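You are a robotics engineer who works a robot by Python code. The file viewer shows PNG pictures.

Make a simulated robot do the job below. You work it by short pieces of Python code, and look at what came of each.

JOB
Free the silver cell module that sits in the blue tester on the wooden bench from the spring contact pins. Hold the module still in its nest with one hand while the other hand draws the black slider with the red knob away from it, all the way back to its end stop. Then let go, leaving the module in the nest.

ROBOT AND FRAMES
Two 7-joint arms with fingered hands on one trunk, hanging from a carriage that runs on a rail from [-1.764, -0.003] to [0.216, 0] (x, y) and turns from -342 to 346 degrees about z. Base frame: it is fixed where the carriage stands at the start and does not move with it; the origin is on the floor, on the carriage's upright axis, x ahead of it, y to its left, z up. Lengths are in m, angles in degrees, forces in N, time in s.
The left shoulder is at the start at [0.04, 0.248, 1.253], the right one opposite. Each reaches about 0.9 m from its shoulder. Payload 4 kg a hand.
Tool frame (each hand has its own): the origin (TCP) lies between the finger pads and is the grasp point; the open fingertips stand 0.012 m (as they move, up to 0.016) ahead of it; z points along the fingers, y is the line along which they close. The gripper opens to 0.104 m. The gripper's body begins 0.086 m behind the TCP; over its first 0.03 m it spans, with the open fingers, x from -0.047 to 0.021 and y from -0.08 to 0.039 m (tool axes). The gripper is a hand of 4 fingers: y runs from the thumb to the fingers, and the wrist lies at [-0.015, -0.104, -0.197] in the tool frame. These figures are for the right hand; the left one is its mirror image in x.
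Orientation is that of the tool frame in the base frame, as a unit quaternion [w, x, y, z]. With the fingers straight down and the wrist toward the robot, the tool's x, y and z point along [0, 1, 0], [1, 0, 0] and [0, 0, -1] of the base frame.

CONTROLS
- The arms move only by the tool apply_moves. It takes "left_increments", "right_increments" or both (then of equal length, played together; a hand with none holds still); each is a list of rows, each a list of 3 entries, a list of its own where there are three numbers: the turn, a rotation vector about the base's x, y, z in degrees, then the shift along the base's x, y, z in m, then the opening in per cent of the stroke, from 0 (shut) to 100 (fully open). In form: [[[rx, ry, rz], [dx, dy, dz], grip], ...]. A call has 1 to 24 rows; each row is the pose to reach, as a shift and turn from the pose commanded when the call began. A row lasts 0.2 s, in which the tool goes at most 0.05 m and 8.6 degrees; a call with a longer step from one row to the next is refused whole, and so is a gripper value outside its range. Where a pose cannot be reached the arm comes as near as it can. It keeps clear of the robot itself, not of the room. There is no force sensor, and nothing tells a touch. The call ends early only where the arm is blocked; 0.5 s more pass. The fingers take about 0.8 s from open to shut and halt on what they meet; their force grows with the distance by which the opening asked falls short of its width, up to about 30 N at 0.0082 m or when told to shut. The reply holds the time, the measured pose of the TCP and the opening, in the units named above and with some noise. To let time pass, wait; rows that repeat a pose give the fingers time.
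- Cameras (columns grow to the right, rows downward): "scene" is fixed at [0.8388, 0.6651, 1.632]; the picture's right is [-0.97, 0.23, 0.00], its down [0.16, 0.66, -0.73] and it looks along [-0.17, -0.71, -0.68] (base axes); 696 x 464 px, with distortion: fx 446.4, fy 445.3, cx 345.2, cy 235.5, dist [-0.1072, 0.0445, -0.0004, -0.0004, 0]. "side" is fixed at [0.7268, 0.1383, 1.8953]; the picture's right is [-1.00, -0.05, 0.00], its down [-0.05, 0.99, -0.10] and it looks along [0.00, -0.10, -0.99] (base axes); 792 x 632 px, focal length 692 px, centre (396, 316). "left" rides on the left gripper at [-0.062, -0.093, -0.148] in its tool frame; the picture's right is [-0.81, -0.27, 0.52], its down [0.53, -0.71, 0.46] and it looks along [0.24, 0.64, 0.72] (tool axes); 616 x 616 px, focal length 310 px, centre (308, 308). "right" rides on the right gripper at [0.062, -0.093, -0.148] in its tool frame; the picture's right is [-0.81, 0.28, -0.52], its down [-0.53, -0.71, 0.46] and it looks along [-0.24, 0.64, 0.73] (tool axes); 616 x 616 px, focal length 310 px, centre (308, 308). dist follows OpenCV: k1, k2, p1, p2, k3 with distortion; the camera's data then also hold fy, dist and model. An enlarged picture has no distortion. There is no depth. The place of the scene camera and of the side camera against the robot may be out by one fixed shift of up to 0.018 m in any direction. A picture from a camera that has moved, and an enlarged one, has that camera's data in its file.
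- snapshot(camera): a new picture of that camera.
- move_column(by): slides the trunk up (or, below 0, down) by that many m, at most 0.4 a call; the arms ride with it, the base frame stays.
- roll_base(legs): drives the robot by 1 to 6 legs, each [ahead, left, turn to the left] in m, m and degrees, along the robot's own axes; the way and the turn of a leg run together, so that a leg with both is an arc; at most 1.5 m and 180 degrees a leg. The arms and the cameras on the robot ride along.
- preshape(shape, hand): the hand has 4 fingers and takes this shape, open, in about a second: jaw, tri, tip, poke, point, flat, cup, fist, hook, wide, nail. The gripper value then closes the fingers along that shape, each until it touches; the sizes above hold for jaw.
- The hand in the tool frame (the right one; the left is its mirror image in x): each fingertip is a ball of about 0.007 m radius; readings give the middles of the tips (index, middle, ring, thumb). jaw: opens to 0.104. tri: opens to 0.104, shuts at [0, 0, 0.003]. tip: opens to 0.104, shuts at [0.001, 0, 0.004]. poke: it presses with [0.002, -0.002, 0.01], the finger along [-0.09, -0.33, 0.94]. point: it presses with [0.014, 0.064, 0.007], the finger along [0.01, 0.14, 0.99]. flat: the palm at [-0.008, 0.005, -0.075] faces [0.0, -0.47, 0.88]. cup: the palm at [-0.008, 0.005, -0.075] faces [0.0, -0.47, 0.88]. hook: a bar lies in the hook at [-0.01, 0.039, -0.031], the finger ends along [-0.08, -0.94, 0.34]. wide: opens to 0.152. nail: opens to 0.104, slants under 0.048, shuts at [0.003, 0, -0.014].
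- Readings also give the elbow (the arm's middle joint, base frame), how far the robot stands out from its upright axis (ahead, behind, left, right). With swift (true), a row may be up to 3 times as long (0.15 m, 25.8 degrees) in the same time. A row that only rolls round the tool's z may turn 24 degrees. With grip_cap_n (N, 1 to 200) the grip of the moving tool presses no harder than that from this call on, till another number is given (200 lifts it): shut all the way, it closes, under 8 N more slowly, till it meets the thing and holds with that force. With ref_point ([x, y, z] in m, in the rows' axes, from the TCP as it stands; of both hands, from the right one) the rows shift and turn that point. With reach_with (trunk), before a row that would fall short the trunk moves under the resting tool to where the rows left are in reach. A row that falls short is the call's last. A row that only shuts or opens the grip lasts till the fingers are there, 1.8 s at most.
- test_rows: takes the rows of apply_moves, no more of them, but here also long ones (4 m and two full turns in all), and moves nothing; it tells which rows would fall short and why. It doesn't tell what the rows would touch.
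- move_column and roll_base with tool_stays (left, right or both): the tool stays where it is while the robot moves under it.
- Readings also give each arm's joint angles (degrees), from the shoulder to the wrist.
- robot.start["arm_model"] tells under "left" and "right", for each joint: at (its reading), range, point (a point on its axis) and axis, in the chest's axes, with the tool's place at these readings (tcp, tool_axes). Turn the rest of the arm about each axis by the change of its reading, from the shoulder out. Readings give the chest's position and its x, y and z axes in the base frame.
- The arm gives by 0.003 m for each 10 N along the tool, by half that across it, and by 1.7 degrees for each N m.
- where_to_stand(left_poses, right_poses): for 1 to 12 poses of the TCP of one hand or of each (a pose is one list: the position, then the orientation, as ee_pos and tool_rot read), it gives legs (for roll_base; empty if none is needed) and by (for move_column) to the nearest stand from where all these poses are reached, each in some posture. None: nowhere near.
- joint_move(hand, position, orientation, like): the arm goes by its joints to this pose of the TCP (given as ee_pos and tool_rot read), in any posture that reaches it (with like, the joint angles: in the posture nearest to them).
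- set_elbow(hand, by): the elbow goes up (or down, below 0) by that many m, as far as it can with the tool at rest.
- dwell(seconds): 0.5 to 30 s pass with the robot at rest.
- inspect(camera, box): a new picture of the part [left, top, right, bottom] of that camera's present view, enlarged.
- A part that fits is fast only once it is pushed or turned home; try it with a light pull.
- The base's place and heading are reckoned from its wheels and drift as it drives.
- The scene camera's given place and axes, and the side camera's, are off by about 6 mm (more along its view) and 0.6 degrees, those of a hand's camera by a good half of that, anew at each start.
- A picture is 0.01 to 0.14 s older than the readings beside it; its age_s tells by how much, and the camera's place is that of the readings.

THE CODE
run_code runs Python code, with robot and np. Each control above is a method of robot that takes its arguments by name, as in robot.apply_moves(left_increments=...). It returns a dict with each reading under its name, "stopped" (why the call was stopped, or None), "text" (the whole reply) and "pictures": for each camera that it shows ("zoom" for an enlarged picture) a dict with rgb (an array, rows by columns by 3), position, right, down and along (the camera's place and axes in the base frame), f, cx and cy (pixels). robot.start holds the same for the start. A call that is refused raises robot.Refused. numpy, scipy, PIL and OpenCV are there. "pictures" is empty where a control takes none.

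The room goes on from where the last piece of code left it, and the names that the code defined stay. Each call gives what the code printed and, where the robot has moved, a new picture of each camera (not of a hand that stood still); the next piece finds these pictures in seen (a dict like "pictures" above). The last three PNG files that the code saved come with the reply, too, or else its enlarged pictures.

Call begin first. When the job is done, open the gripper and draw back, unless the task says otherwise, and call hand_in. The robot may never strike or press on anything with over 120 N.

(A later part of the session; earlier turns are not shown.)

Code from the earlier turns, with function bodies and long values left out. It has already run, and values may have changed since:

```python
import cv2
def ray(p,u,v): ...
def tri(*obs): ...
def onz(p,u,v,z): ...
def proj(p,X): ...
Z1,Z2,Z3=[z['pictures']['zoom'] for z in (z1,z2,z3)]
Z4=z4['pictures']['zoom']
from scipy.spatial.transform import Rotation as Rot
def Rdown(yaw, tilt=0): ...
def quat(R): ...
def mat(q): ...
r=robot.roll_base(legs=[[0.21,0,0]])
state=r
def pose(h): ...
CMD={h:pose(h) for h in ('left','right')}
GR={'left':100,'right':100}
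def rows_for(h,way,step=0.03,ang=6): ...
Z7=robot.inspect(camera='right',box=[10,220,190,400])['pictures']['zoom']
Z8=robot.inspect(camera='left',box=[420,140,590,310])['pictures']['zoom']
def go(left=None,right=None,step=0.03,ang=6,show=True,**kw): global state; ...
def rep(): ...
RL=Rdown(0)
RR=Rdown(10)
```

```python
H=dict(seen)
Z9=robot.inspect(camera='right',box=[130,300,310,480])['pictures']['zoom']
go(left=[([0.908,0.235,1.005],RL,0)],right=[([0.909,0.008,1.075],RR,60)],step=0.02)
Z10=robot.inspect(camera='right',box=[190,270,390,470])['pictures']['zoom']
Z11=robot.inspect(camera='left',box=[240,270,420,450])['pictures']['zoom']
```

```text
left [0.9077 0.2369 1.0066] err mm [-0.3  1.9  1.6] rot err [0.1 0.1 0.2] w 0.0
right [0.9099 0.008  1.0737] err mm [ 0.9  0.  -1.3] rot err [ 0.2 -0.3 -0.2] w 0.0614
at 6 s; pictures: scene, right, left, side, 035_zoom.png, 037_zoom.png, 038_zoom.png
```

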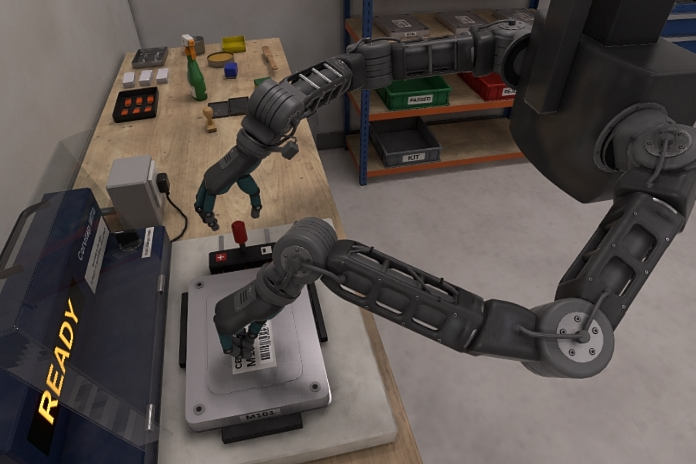

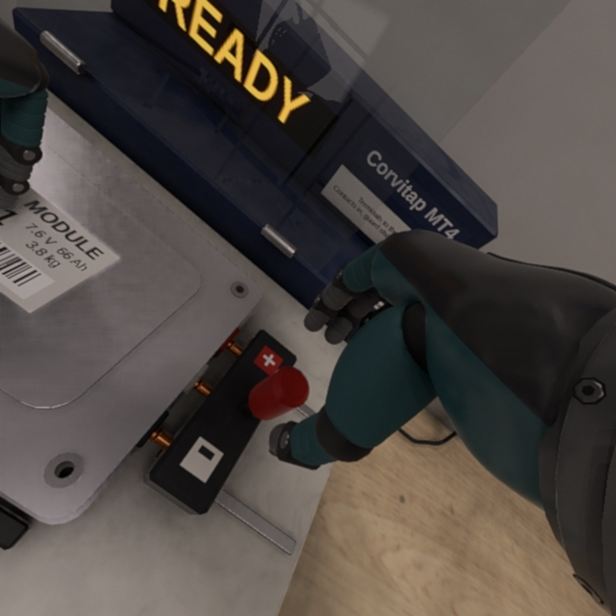

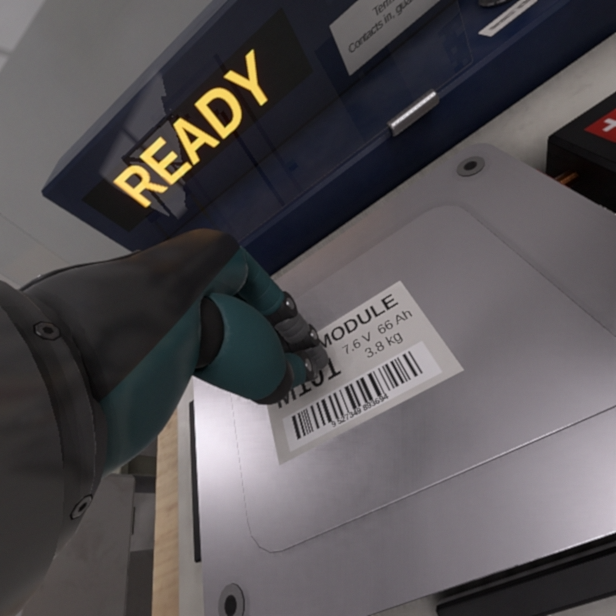

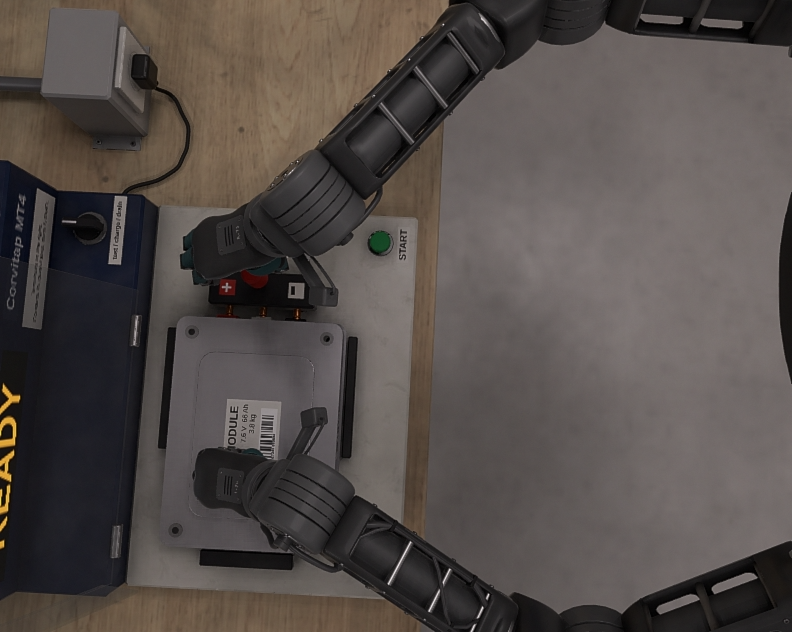

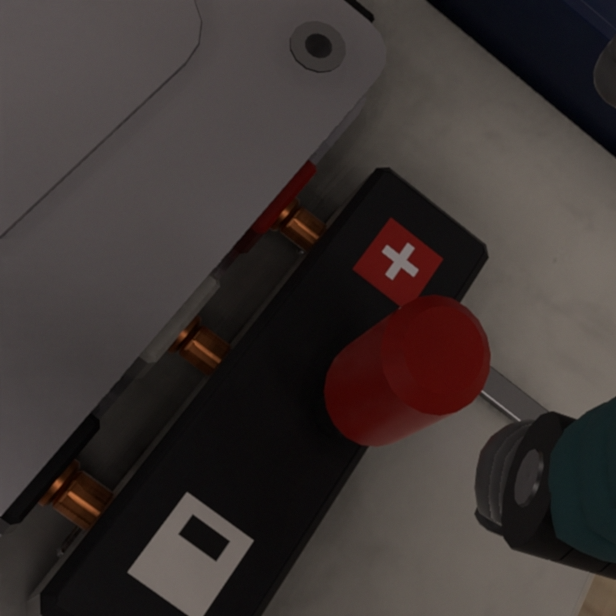

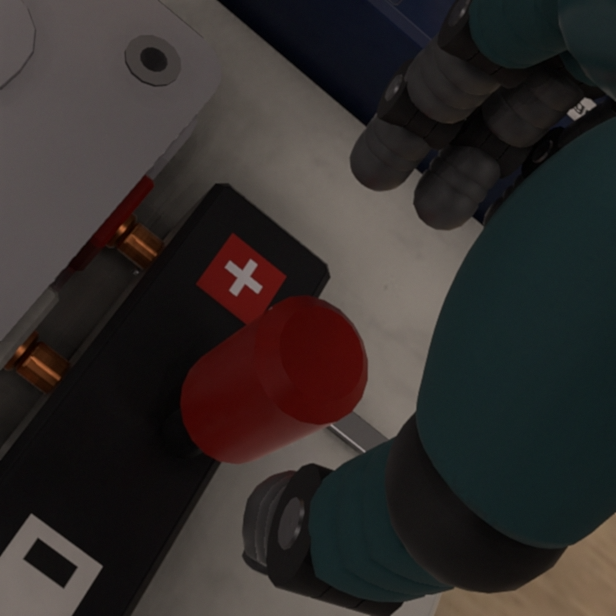

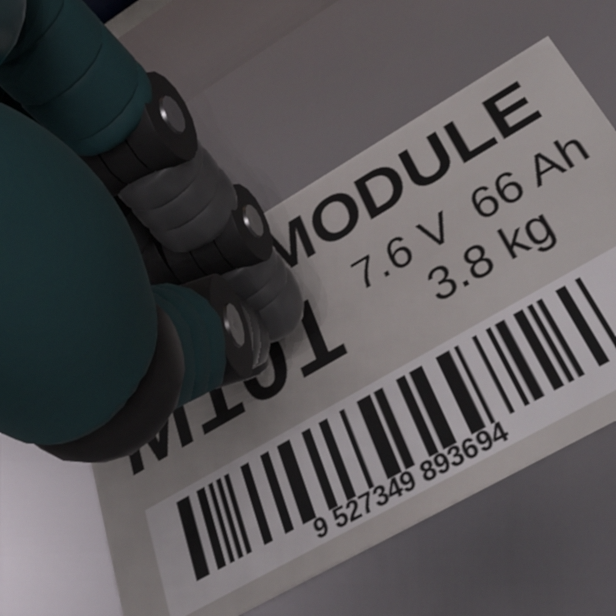

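```python
print('knob',tri((Z9,442,349),(Z10,321,353),(Z7,294,199),(Z3,362,150)))
print(onz(Z9,442,349,1.051),onz(Z10,321,353,1.051))
print('plus',tri((Z9,399,261),(Z10,243,277),(Z7,355,205)))
print('screw',tri((Z9,318,46),(Z10,153,60),(Z7,278,59),(Z3,289,84)))
p,R=pose('right')
for t in state['right_fingertips']: print(proj(Z10,p+R@np.array(t)))
for z in (0.998,0.994,0.991,0.988,0.985,0.982):
    go(left=[([0.908,0.235,z],RL,0)],show=False)
    p,R=pose('left');print(z,p,round((p[2]-z)*1000,1),state['left_fingertips'])
    if p[2]-z>0.006: break
```

```text
knob (array([0.9036, 0.0043, 1.0571]), [0.0017, 0.0018, 0.001, 0.0023])
[0.9076 0.0015 1.051 ] [0.9093 0.0022 1.051 ]
plus (array([0.9513, 0.0132, 0.9844]), [0.0008, 0.0013, 0.0009])
screw (array([0.9919, 0.0746, 0.9831]), [0.0011, 0.0012, 0.0011, 0.0005])
[371.8946 147.7827]
[435.309  183.6939]
[502.5466 208.3638]
[285.3665 500.2006]
0.998 [0.9075 0.2376 0.9987] 0.7 [[-0.0073, 0.0032, 0.0047], [0.0095, 0.0023, 0.0026], [0.0279, 0.0045, 0.0009], [0.0012, 0.0005, 0.0001]]
0.994 [0.9093 0.2374 0.9967] 2.7 [[-0.0073, 0.0032, 0.0047], [0.0095, 0.0023, 0.0026], [0.0279, 0.0045, 0.0009], [0.0012, 0.0005, 0.0001]]
0.991 [0.9089 0.2369 0.9959] 4.9 [[-0.0076, 0.0026, 0.0036], [0.0095, 0.0023, 0.0026], [0.0279, 0.0045, 0.0009], [0.0012, 0.0005, 0.0001]]
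0.988 [0.9097 0.2361 0.9958] 7.8 [[-0.0071, 0.0016, 0.0026], [0.0095, 0.0023, 0.0026], [0.0279, 0.0045, 0.0009], [0.0012, 0.0005, 0.0001]]
at 8 s; pictures: scene, left, side
```

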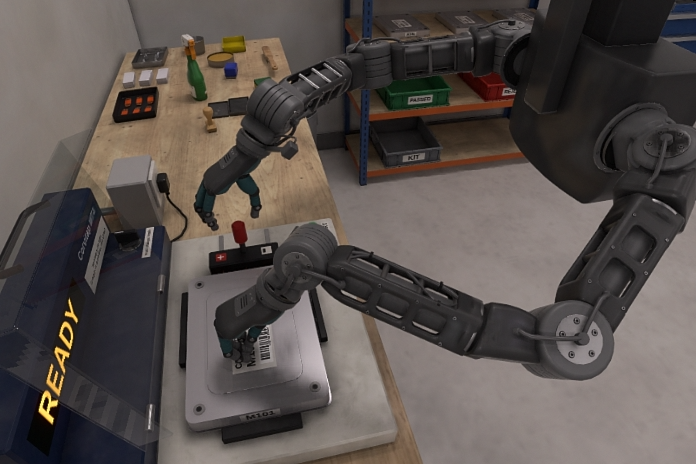

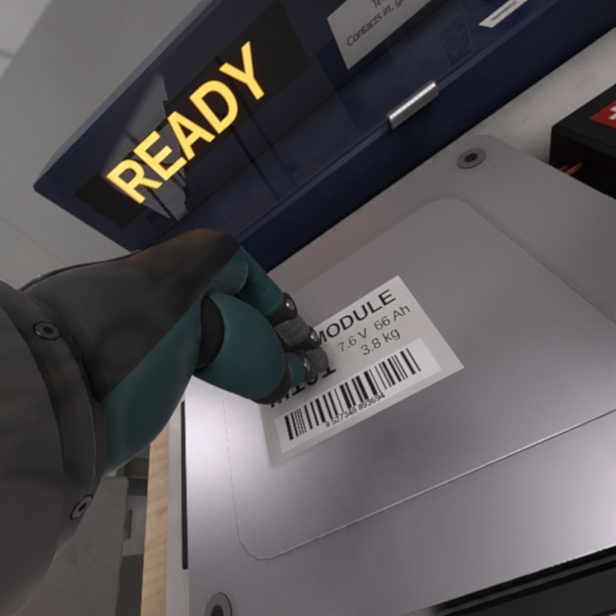

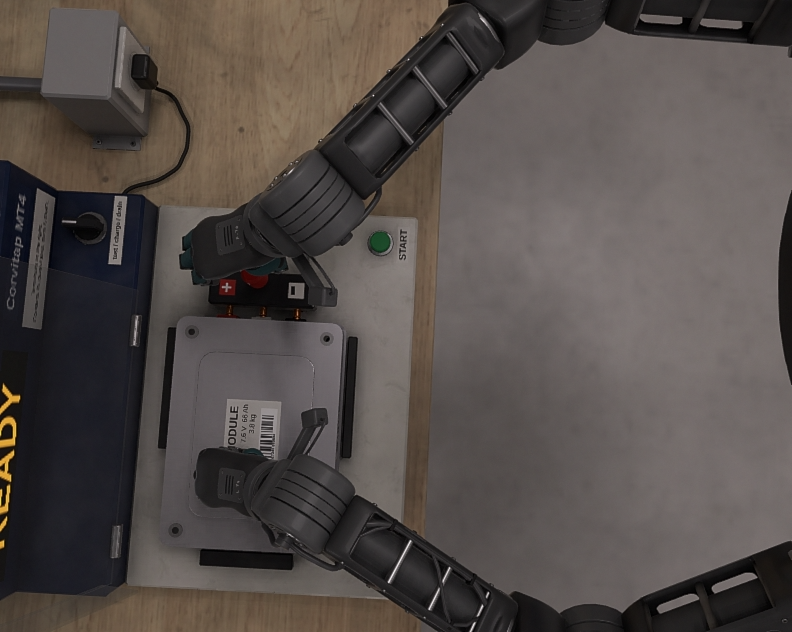

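```python
go(left=[([0.908,0.235,0.986],RL,0)],right=[([0.9055,0.0075,1.07],RR,60),([0.9055,0.0075,1.038],RR,60)],step=0.012)
Z12=robot.inspect(camera='right',box=[210,260,390,470])['pictures']['zoom']
Z13=robot.inspect(camera='scene',box=[185,180,305,290])['pictures']['zoom']
p,R=pose('right')
for t in state['right_fingertips']: print(proj(Z12,p+R@np.array(t)))
print(state['left_fingertips'])
```

```text
left [0.9101 0.2357 0.9957] err mm [2.1 0.7 9.7] rot err [-0.2 -0.7  0. ] w 0.0
right [0.906  0.0077 1.0388] err mm [0.5 0.2 0.8] rot err [ 0.1 -0.4 -0.2] w 0.0614
[339.0304 163.1946]
[399.5922 197.5964]
[463.7697 221.1762]
[255.8452 497.7589]
[[-0.0071, 0.0016, 0.0026], [0.0096, 0.0015, 0.0028], [0.0279, 0.0045, 0.0009], [0.0009, 0.0005, 0.0]]
at 10 s; pictures: scene, right, side, 046_zoom.png, 047_zoom.png
```

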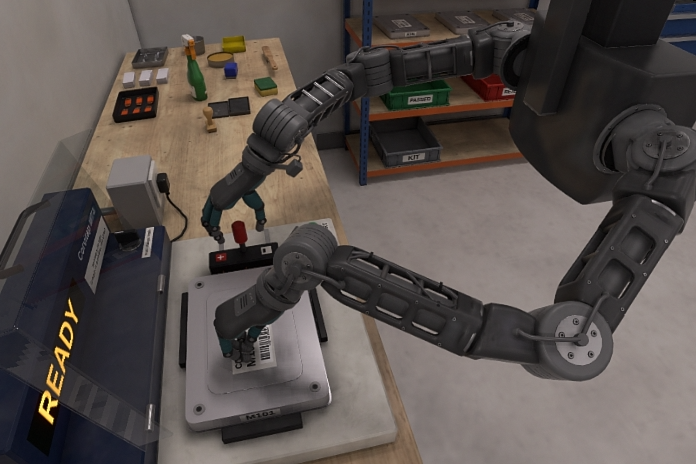

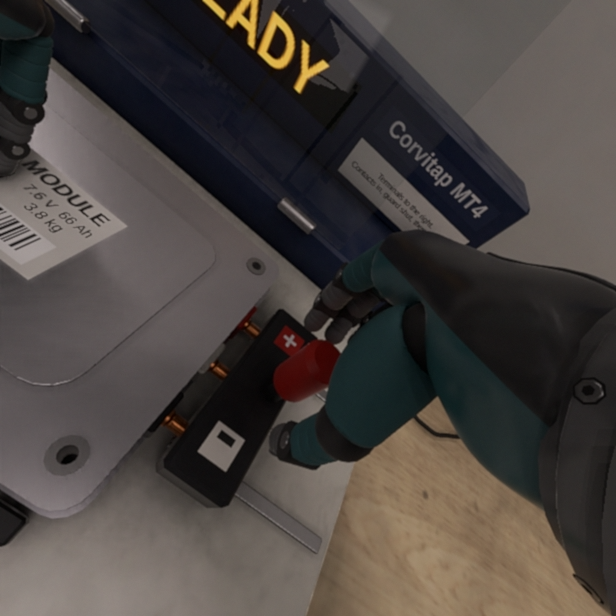

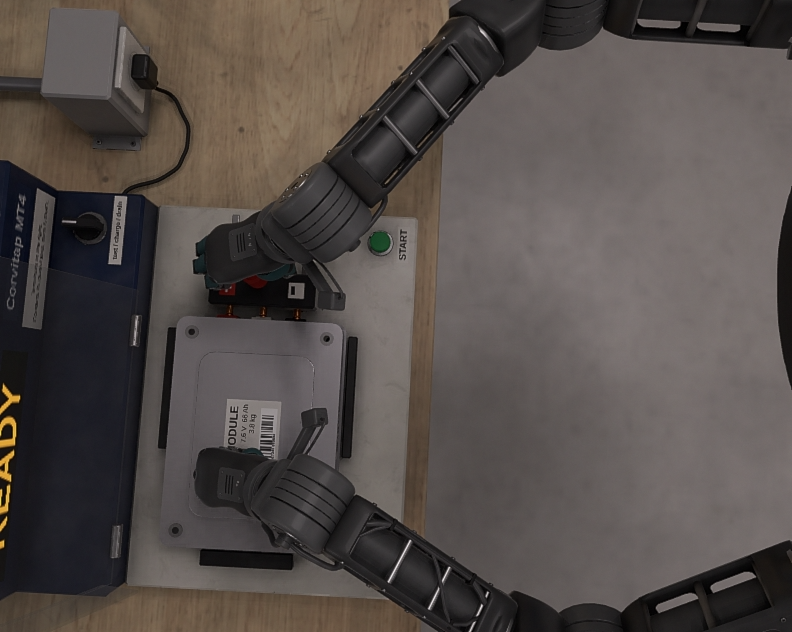

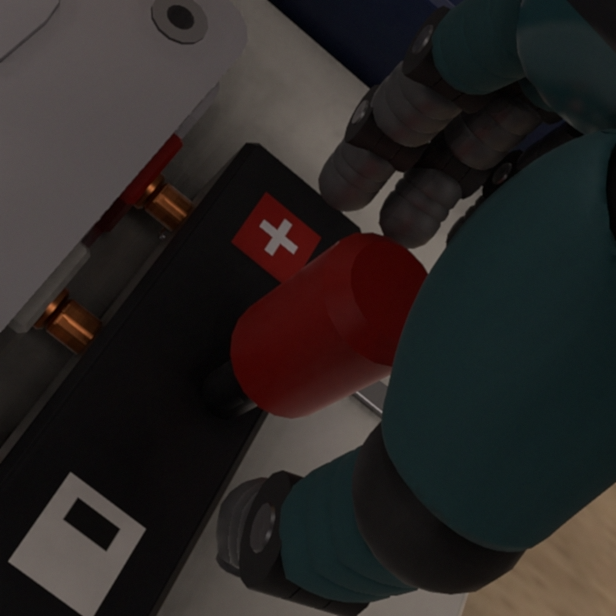

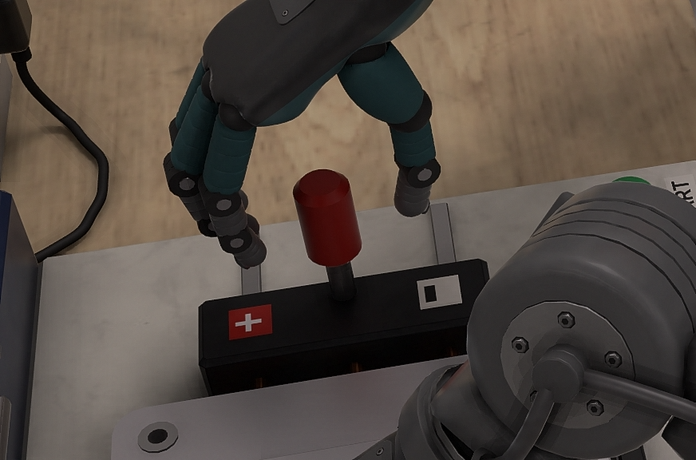

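```python
p,R=pose('right')
ft=[p+R@np.array(t) for t in state['right_fingertips']]
I=tri((Z12,346,180),(Z13,250,253));T=tri((Z12,247,512),(Z13,412,201));K=tri((Z12,390,296),(Z13,322,184));Kb=tri((Z12,288,355),(Z13,334,244))
print(I,ft[0]);print(T,ft[3]);print(K,Kb)
off=((ft[0]-I[0])+(ft[3]-T[0]))/2
print('off',off,'knob top',K[0]+off,'bottom',Kb[0]+off,'in tool',R.T@(K[0]+off-p),R.T@(Kb[0]+off-p))
print(tri((Z12,390,296),(Z9,442,349),(Z10,321,353),(Z7,294,199),(Z3,362,150)))
```

```text
(array([0.9285, 0.0187, 1.0489]), [0.0017, 0.0017]) [0.9414 0.0201 1.0352]
(array([0.8542, 0.0092, 1.0596]), [0.0008, 0.0008]) [0.8678 0.0006 1.0356]
(array([0.8913, 0.0089, 1.0756]), [0.0014, 0.0014]) (array([0.8922, 0.0091, 1.0393]), [0.0004, 0.0004])
off [ 0.0132 -0.0036 -0.0189] knob top [0.9045 0.0053 1.0567] bottom [0.9055 0.0055 1.0204] in tool [-0.0021 -0.0018 -0.0179] [-0.0021 -0.001   0.0184]
(array([0.9033, 0.0041, 1.0577]), [0.0008, 0.0015, 0.0017, 0.001, 0.0025])
at 10 s; pictures: none, as the robot has not moved
```

```python
P=[0.9045,0.0072,1.038]
go(right=[(P,RR,50),(P,RR,42),(P,RR,35),(P,RR,30),(P,RR,25),(P,RR,20),(P,RR,10),(P,RR,0),(P,RR,0)])
print(state['right_fingertips'])
Z14=robot.inspect(camera='right',box=[150,250,390,490])['pictures']['zoom']
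Z15=robot.inspect(camera='scene',box=[185,180,305,290])['pictures']['zoom']
Z16=robot.inspect(camera='side',box=[170,190,370,350])['pictures']['zoom']
```

```text
left [0.9099 0.2357 0.9958] err mm [1.9 0.7 9.8] rot err [-0.1 -0.7  0. ] w 0.0
right [0.9024 0.0065 1.0383] err mm [-2.1 -0.7  0.3] rot err [ 0.2 -0.3 -0.3] w 0.0223
[[0.0086, 0.0185, 0.0044], [-0.01, 0.016, 0.0022], [-0.0269, 0.0163, -0.0002], [0.001, -0.0144, 0.0015]]
at 13 s; pictures: scene, right, side, 050_zoom.png, 051_zoom.png, 052_zoom.png
```

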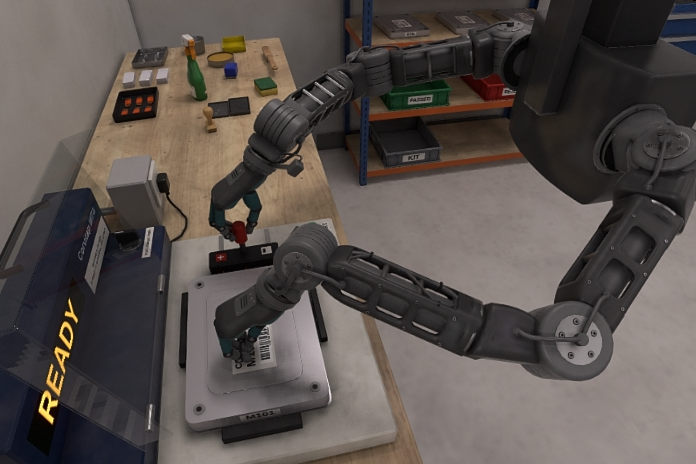

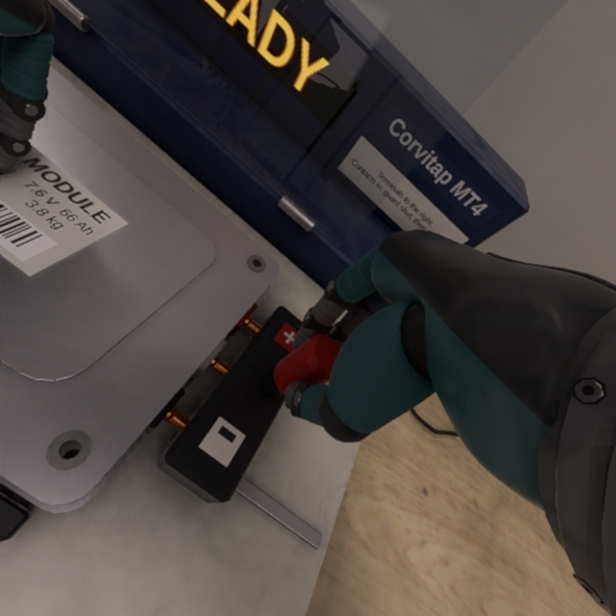

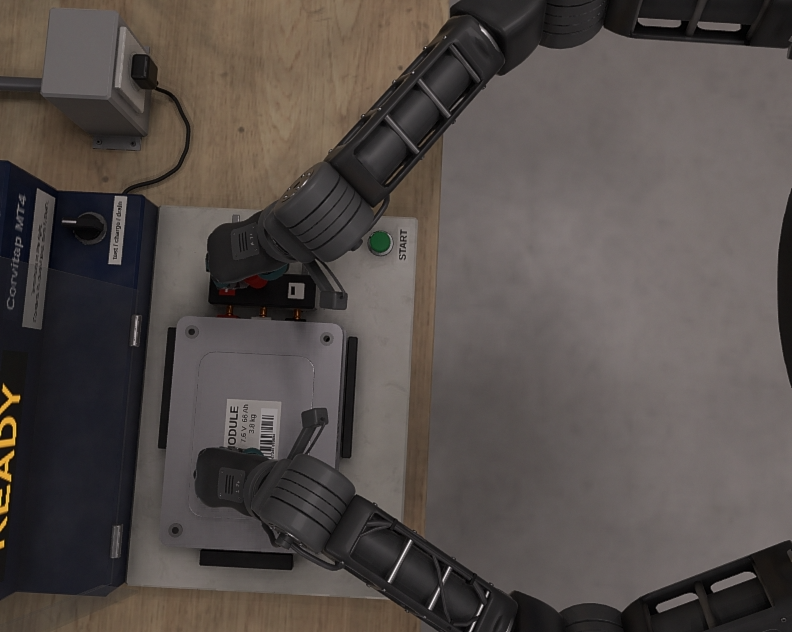

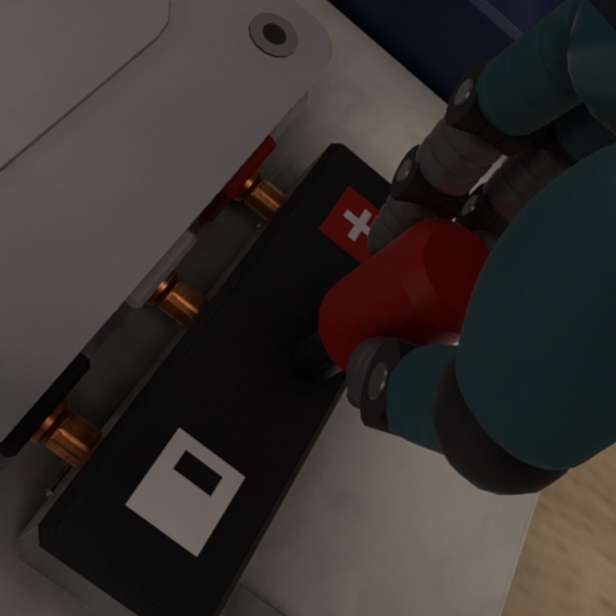

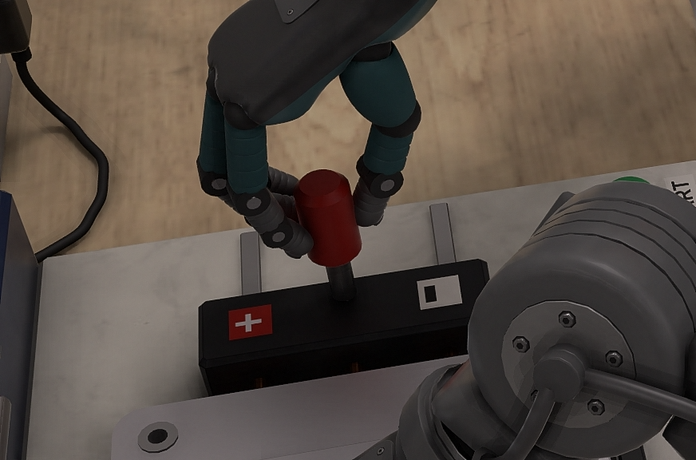

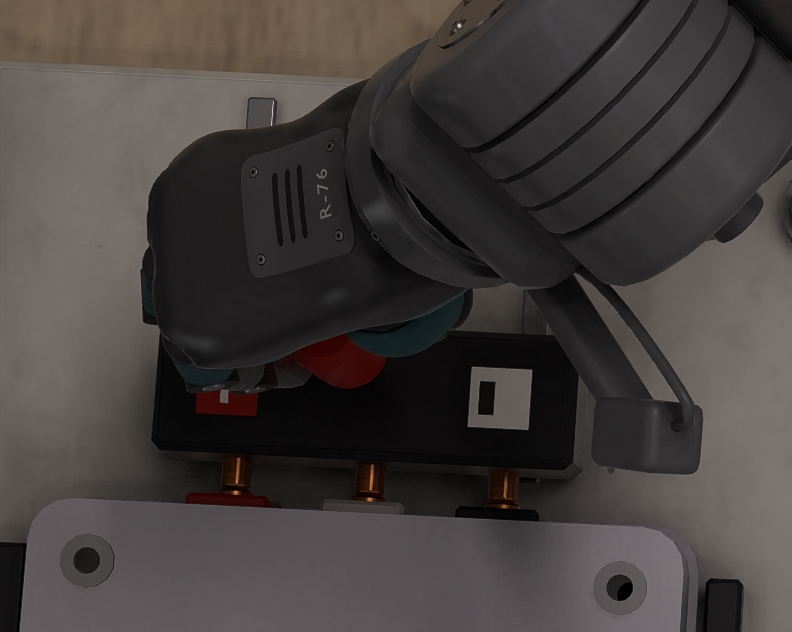

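```python
def gray(p): return cv2.cvtColor(np.ascontiguousarray(p['rgb']).astype(np.uint8),cv2.COLOR_RGB2GRAY).astype(np.float32)
G0=gray(Z1)
def match(G,c,h,sy,sx=25):
    u,v=c;T=G0[v-h:v+h+1,u-h:u+h+1]
    v0=max(0,v-h-sy);u0=max(0,u-h-sx)
    W=G[v0:min(G.shape[0],v+h+12),u0:u+h+sx+1]
    m=cv2.matchTemplate(W,T,cv2.TM_CCOEFF_NORMED);_,s,_,l=cv2.minMaxLoc(m)
    return (u0+l[0]+h,v0+l[1]+h),s
def track():
    Z=robot.inspect(camera='side',box=[170,190,370,350])['pictures']['zoom'];G=gray(Z);out={}
    for n,c,h,sy in (('slider',(500,398),38,320),('scrN',(620,587),32,60),('scrF',(86,560),32,60)):
        uv,s=match(G,c,h,sy)
        d=onz(Z,*uv,0.98)-onz(Z1,*c,0.98)
        out[n]=(round(float(d[0]*1000),1),round(float(d[1]*1000),1),round(s,2))
    return out,Z
print(track()[0])
Y0=0.0072
def pull(d):
    go(right=[([0.903,Y0-d,1.038],RR,0)],show=False)
    o,Z=track();p,R=pose('right');pl,_=pose('left')
    print(round(d*1000),'R err',np.round((p-CMD['right'][0])*1000,1),np.round(Rot.from_matrix(R@RR.T).as_rotvec(degrees=True),1),state['right_gripper_width'],'L',pl,o)
    return o,(p-CMD['right'][0])
for d in (0.003,0.006,0.009,0.012):
    o,e=pull(d)
    if abs(o['scrN'][1])>1.0 or e[1]>0.006: break
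print(state['right_fingertips'])
```

```text
{'slider': (-0.0, 0.3, 0.99), 'scrN': (0.0, 0.0, 1.0), 'scrF': (0.0, 0.0, 1.0)}
3 R err [-1.   0.7 -0.5] [ 0.2 -0.3 -0.3] 0.0213 L [0.9099 0.2357 0.9958] {'slider': (0.0, 0.0, 1.0), 'scrN': (0.0, 0.0, 0.99), 'scrF': (0.0, 0.0, 1.0)}
6 R err [-1.5  3.1  0.4] [ 0.4 -0.5 -0.3] 0.0213 L [0.9099 0.2358 0.9958] {'slider': (0.0, -0.3, 0.99), 'scrN': (0.0, 0.0, 0.99), 'scrF': (0.0, 0.0, 1.0)}
9 R err [-1.6  3.1 -0.2] [ 0.4 -0.5 -0.2] 0.0212 L [0.9099 0.2357 0.9958] {'slider': (-0.1, -3.1, 0.98), 'scrN': (0.0, 0.0, 0.98), 'scrF': (0.0, 0.0, 1.0)}
12 R err [-0.6  2.8 -0.2] [ 0.4 -0.5 -0.2] 0.0212 L [0.9099 0.2357 0.9958] {'slider': (0.1, -7.2, 0.99), 'scrN': (0.0, 0.0, 0.99), 'scrF': (0.0, 0.0, 1.0)}
[[0.0069, 0.0201, 0.0041], [-0.01, 0.016, 0.0022], [-0.0269, 0.0163, -0.0002], [0.0015, -0.0137, 0.0007]]
at 15 s; pictures: scene, right, side, 058_zoom.png, 060_zoom.png, 062_zoom.png
```

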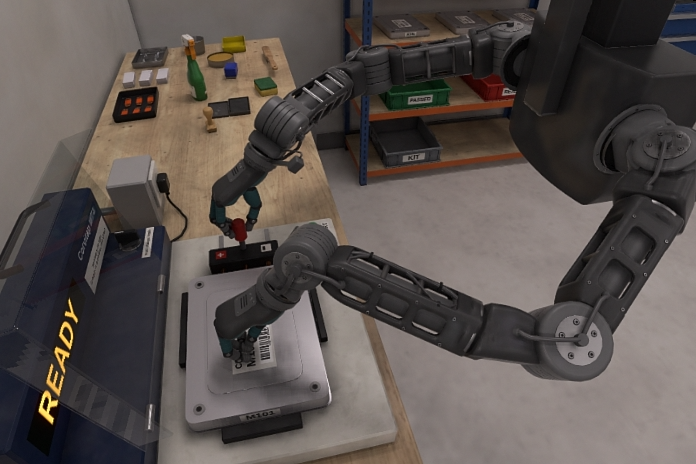

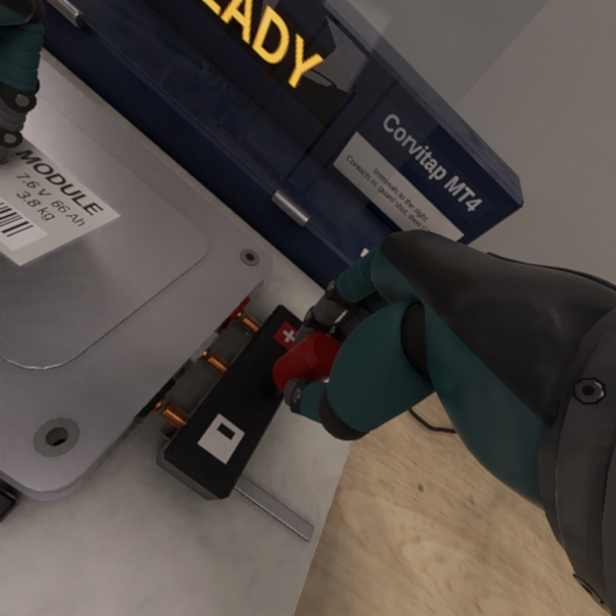

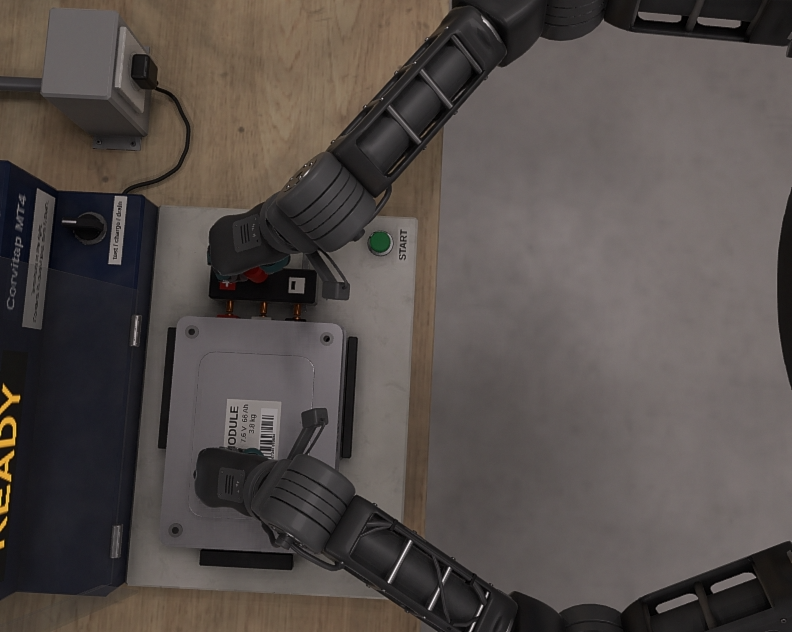

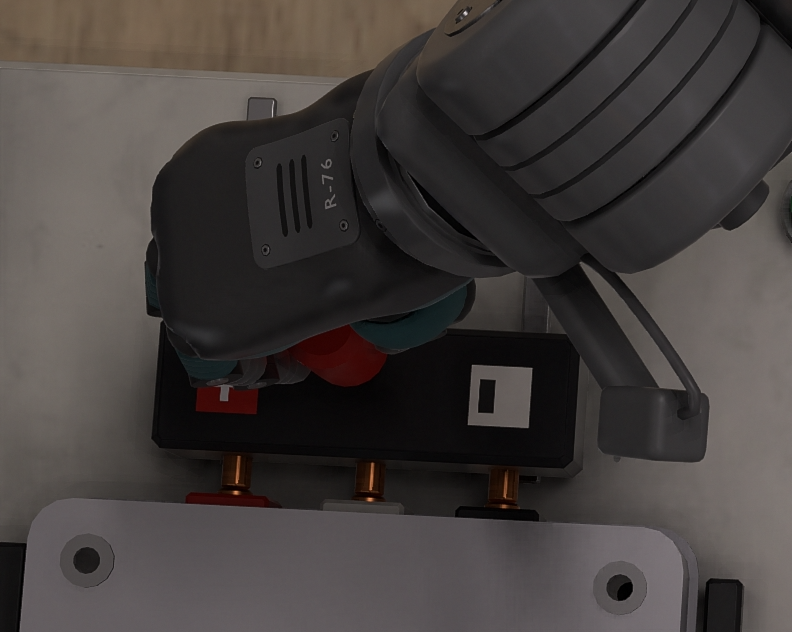

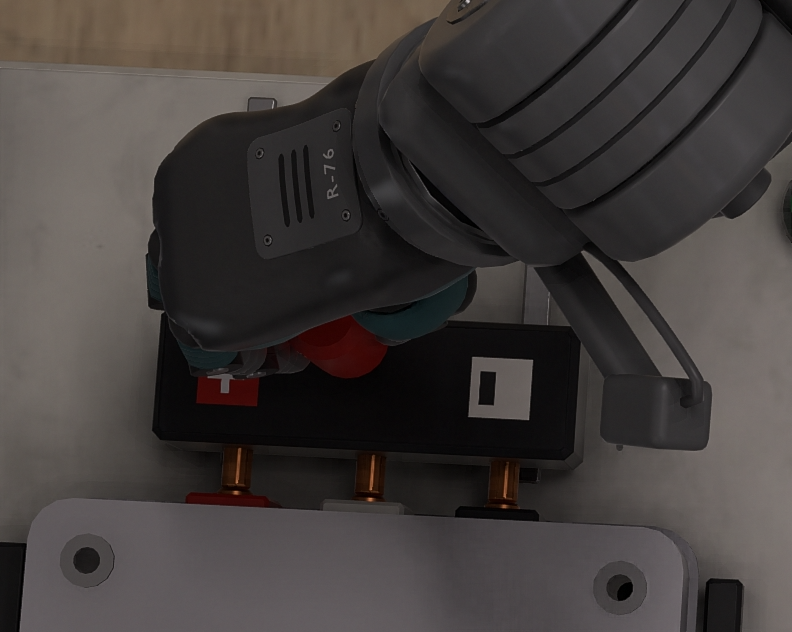

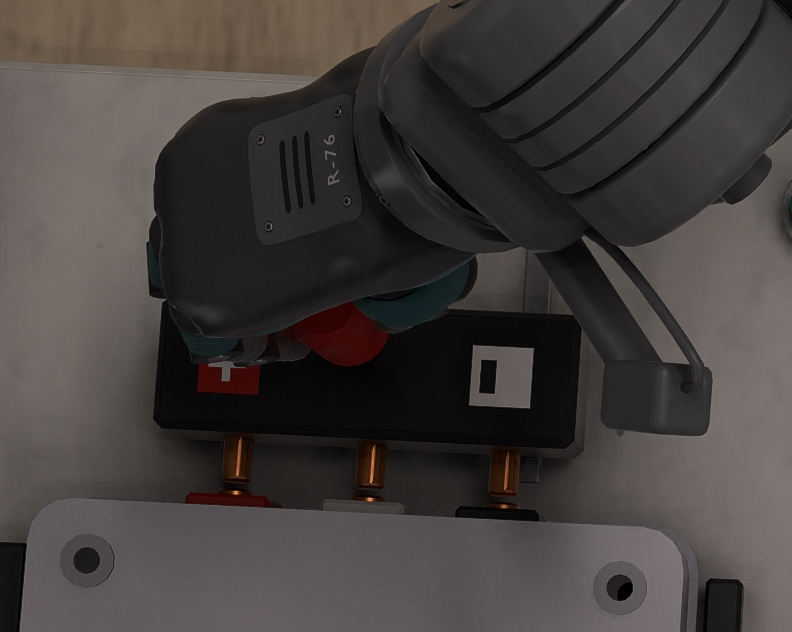

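```python
d=0.012;last=-7.2
for i in range(20):
    d+=0.004
    o,e=pull(d)
    s=o['slider'][1]
    if abs(o['scrN'][1])>1.0 or e[1]>0.0055 or last-s<1.5 or o['slider'][2]<0.8: break
    last=s
print(state['right_fingertips'])
```

```text
16 R err [-1.   1.1  0.3] [ 0.2 -0.5 -0.3] 0.0219 L [0.91   0.2357 0.9958] {'slider': (-0.2, -13.4, 0.98), 'scrN': (0.0, 0.0, 0.99), 'scrF': (0.0, 0.0, 1.0)}
20 R err [-1.6  0.3  0.9] [ 0.2 -0.5 -0.5] 0.0219 L [0.9099 0.2357 0.9958] {'slider': (0.1, -17.8, 0.98), 'scrN': (0.0, 0.0, 1.0), 'scrF': (0.0, 0.0, 1.0)}
24 R err [-0.4 -0.5 -0.2] [ 0.2 -0.3 -0.3] 0.0219 L [0.9099 0.2357 0.9958] {'slider': (0.0, -21.9, 0.98), 'scrN': (0.0, 0.0, 1.0), 'scrF': (0.0, 0.0, 1.0)}
28 R err [-0.8  0.7  0.4] [ 0.2 -0.3 -0.3] 0.0219 L [0.9099 0.2357 0.9958] {'slider': (-0.2, -29.5, 0.99), 'scrN': (0.0, 0.0, 1.0), 'scrF': (0.0, 0.0, 1.0)}
32 R err [-1.4 -1.   1.1] [ 0.1 -0.4 -0.3] 0.022 L [0.91   0.2357 0.9958] {'slider': (-0.3, -34.0, 0.99), 'scrN': (0.0, 0.0, 1.0), 'scrF': (0.0, 0.0, 1.0)}
36 R err [-0.4  0.8 -0.5] [ 0.2 -0.3 -0.3] 0.0215 L [0.91   0.2357 0.9958] {'slider': (-0.1, -36.0, 1.0), 'scrN': (0.0, 0.0, 1.0), 'scrF': (0.0, 0.0, 1.0)}
40 R err [ 0.   0.7 -0.2] [ 0.1 -0.4 -0.3] 0.0215 L [0.91   0.2357 0.9958] {'slider': (-0.2, -40.8, 0.99), 'scrN': (0.0, 0.0, 1.0), 'scrF': (0.0, 0.0, 1.0)}
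44 R err [-0.3 -0.2  0.3] [ 0.2 -0.3 -0.3] 0.0215 L [0.91   0.2357 0.9958] {'slider': (-0.3, -44.3, 0.99), 'scrN': (0.0, 0.0, 1.0), 'scrF': (0.0, 0.0, 1.0)}
48 R err [-0.3  3.3  0.2] [ 0.4 -0.4 -0. ] 0.0214 L [0.9099 0.2358 0.9958] {'slider': (-0.3, -44.3, 0.99), 'scrN': (0.0, 0.0, 1.0), 'scrF': (0.0, 0.0, 1.0)}
[[0.0049, 0.0201, 0.0045], [-0.0102, 0.0175, 0.0029], [-0.0269, 0.0163, -0.0002], [0.0013, -0.0145, 0.0011]]
at 21 s; pictures: scene, right, side, 077_zoom.png, 079_zoom.png, 081_zoom.png
```

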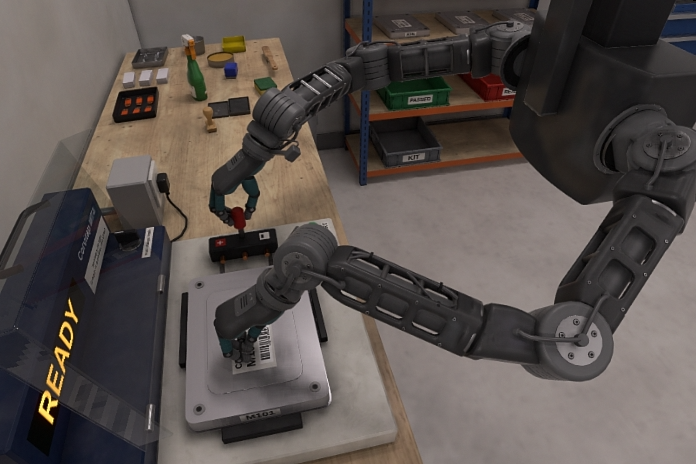

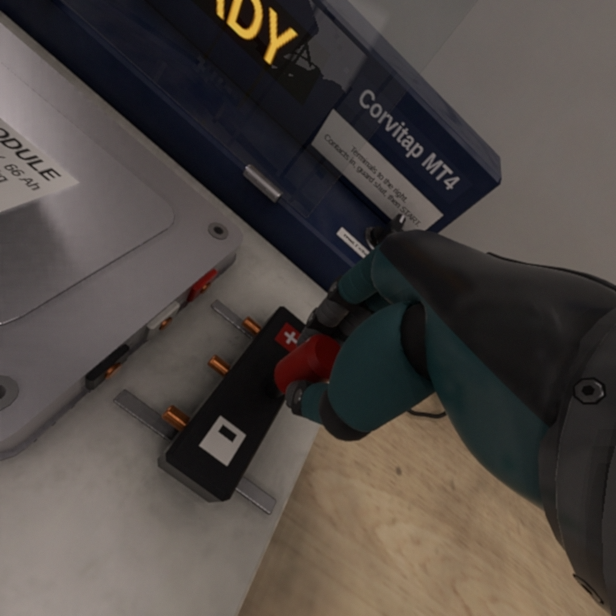

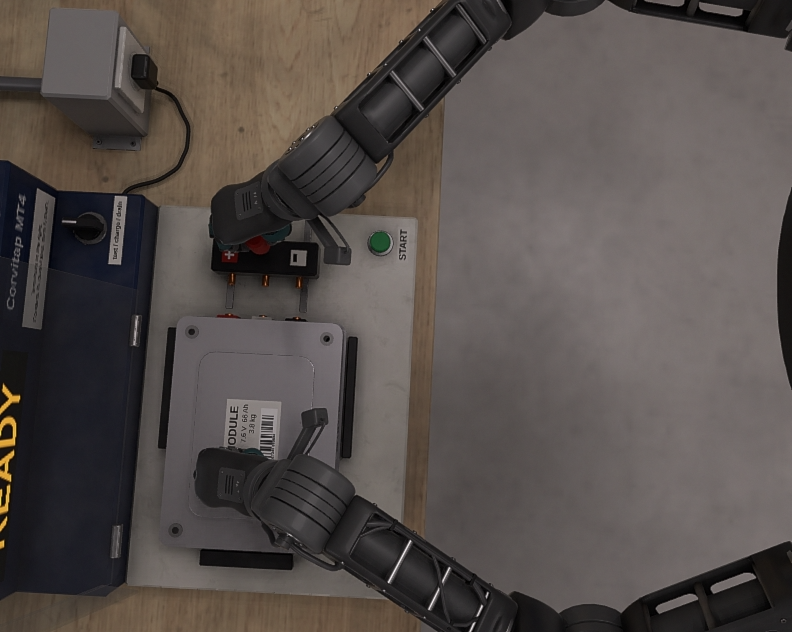

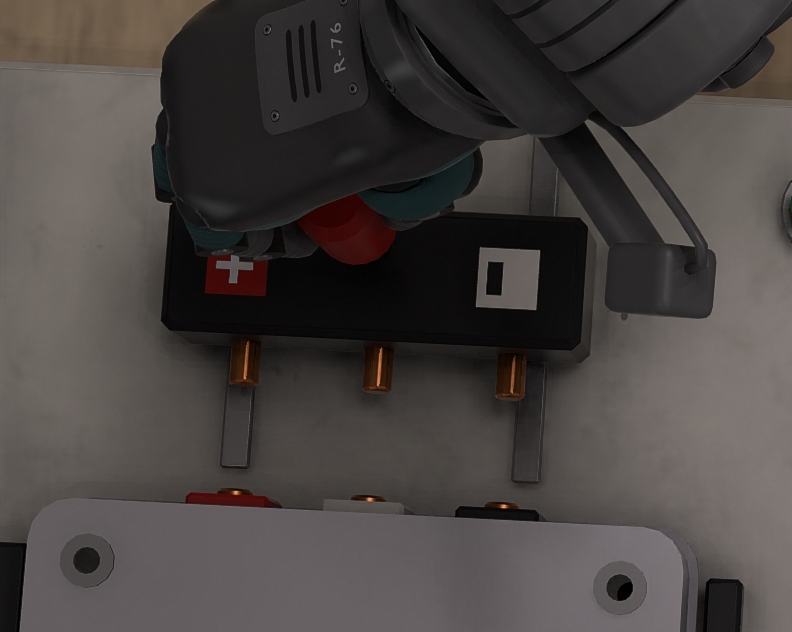

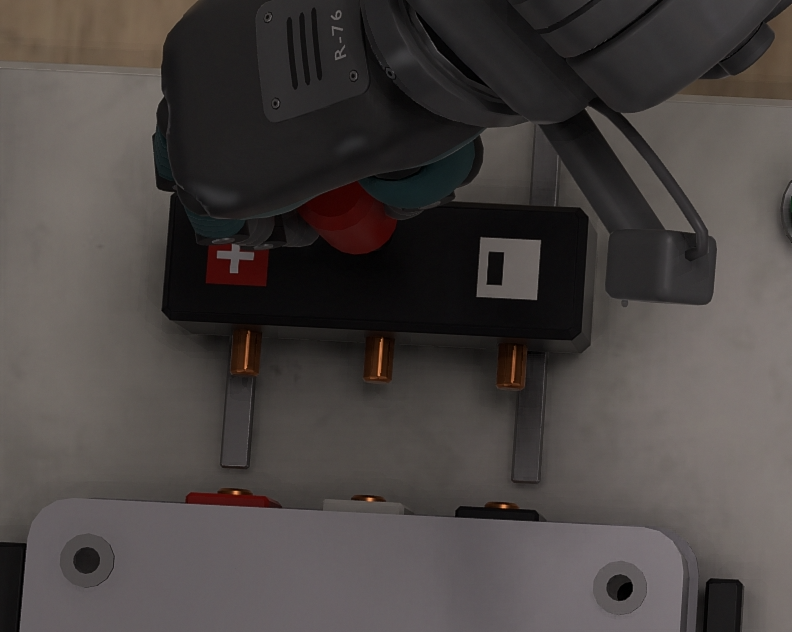

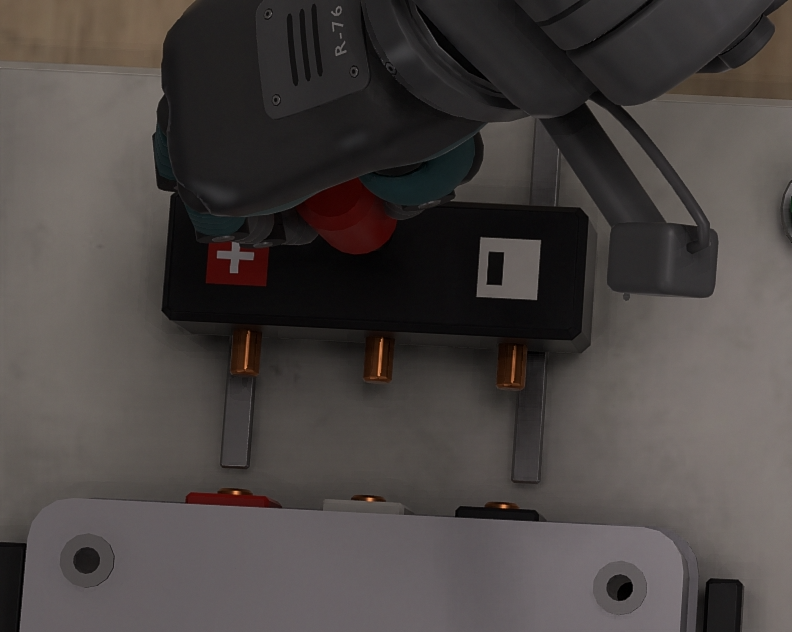

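```python
for d in (0.050,0.052):
    o,e=pull(d)
    if e[1]>0.0055: break
robot.dwell(seconds=0.5);print(track()[0]);print(state['right_fingertips'])
```

```text
50 R err [-0.2  6.1  0.6] [ 0.2 -0.5  0.3] 0.0214 L [0.9099 0.2358 0.9958] {'slider': (-0.3, -44.3, 0.99), 'scrN': (0.0, 0.0, 0.96), 'scrF': (0.0, 0.0, 1.0)}
{'slider': (-0.3, -44.3, 0.99), 'scrN': (0.0, 0.0, 1.0), 'scrF': (0.0, 0.0, 1.0)}
[[0.0049, 0.0201, 0.0045], [-0.0102, 0.0175, 0.0029], [-0.0269, 0.0163, -0.0002], [0.0013, -0.0145, 0.0011]]
at 22 s; pictures: scene, side, 084_zoom.png, 086_zoom.png
```

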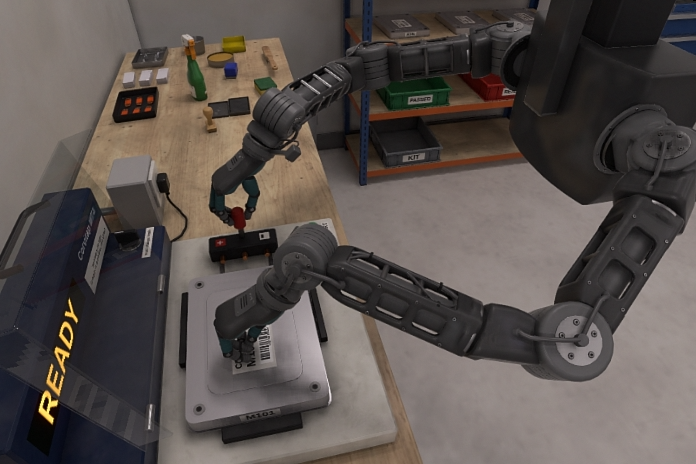

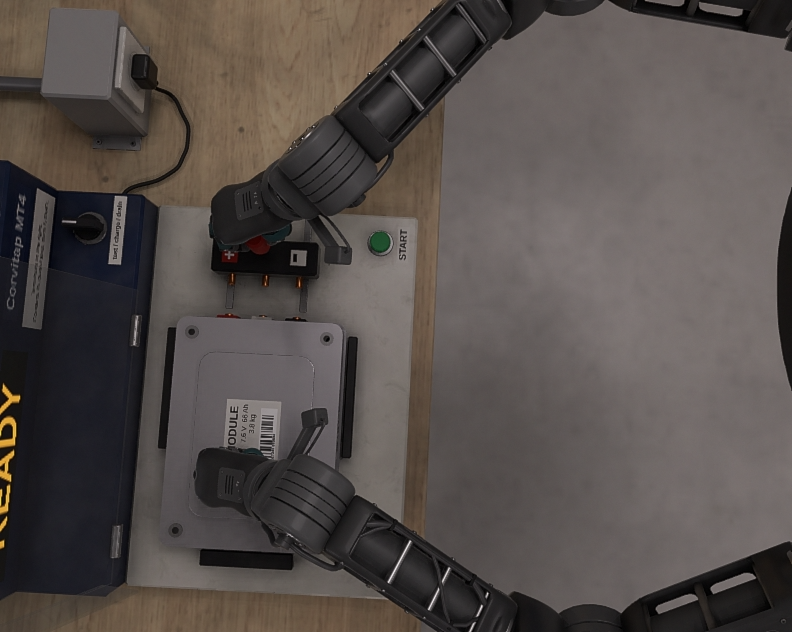

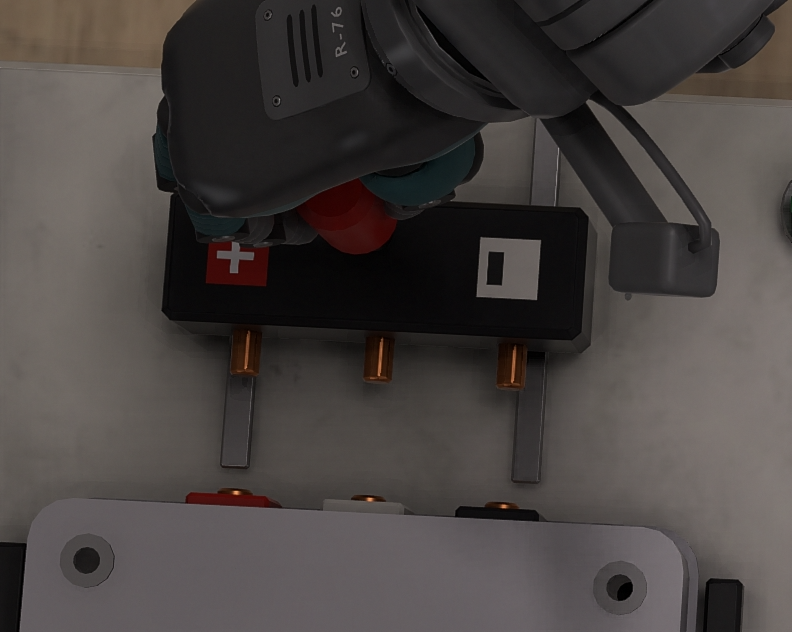

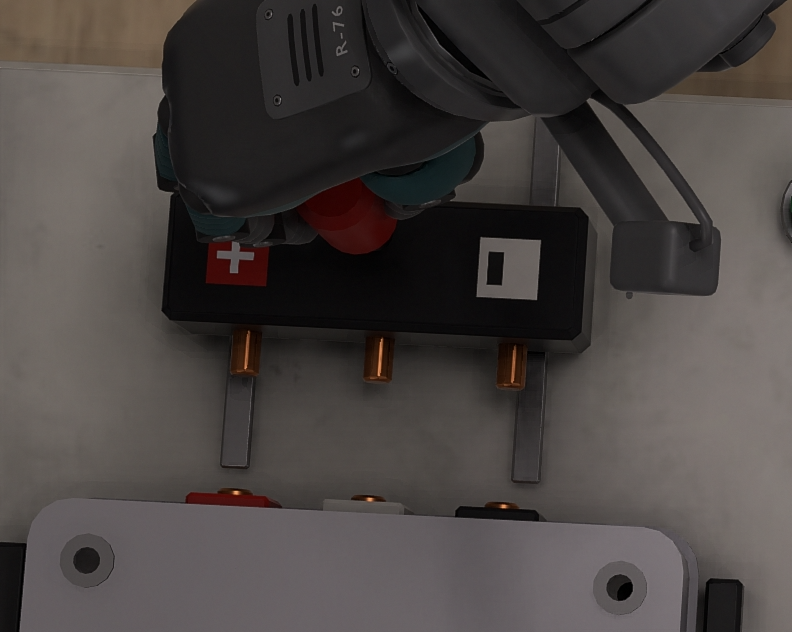

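```python
o,e=pull(0.046)
P=CMD['right'][0].tolist()
go(right=[(P,RR,g) for g in (10,16,20,24,28,34,42,52,62,62)])
print(track()[0])
```

```text
46 R err [-0.2  2.4  0.5] [ 0.2 -0.3  0.1] 0.0214 L [0.91   0.2357 0.9957] {'slider': (-0.3, -44.3, 0.99), 'scrN': (0.0, 0.0, 1.0), 'scrF': (0.0, 0.0, 1.0)}
left [0.91   0.2357 0.9957] err mm [2.  0.7 9.7] rot err [-0.3 -0.6 -0.1] w 0.0
right [ 0.9023 -0.039   1.0378] err mm [-0.7 -0.2 -0.2] rot err [-0.  -0.4 -0.2] w 0.064
{'slider': (-0.3, -44.3, 0.99), 'scrN': (0.0, 0.0, 1.0), 'scrF': (0.0, 0.0, 1.0)}
at 25 s; pictures: scene, right, side, 089_zoom.png, 091_zoom.png
```

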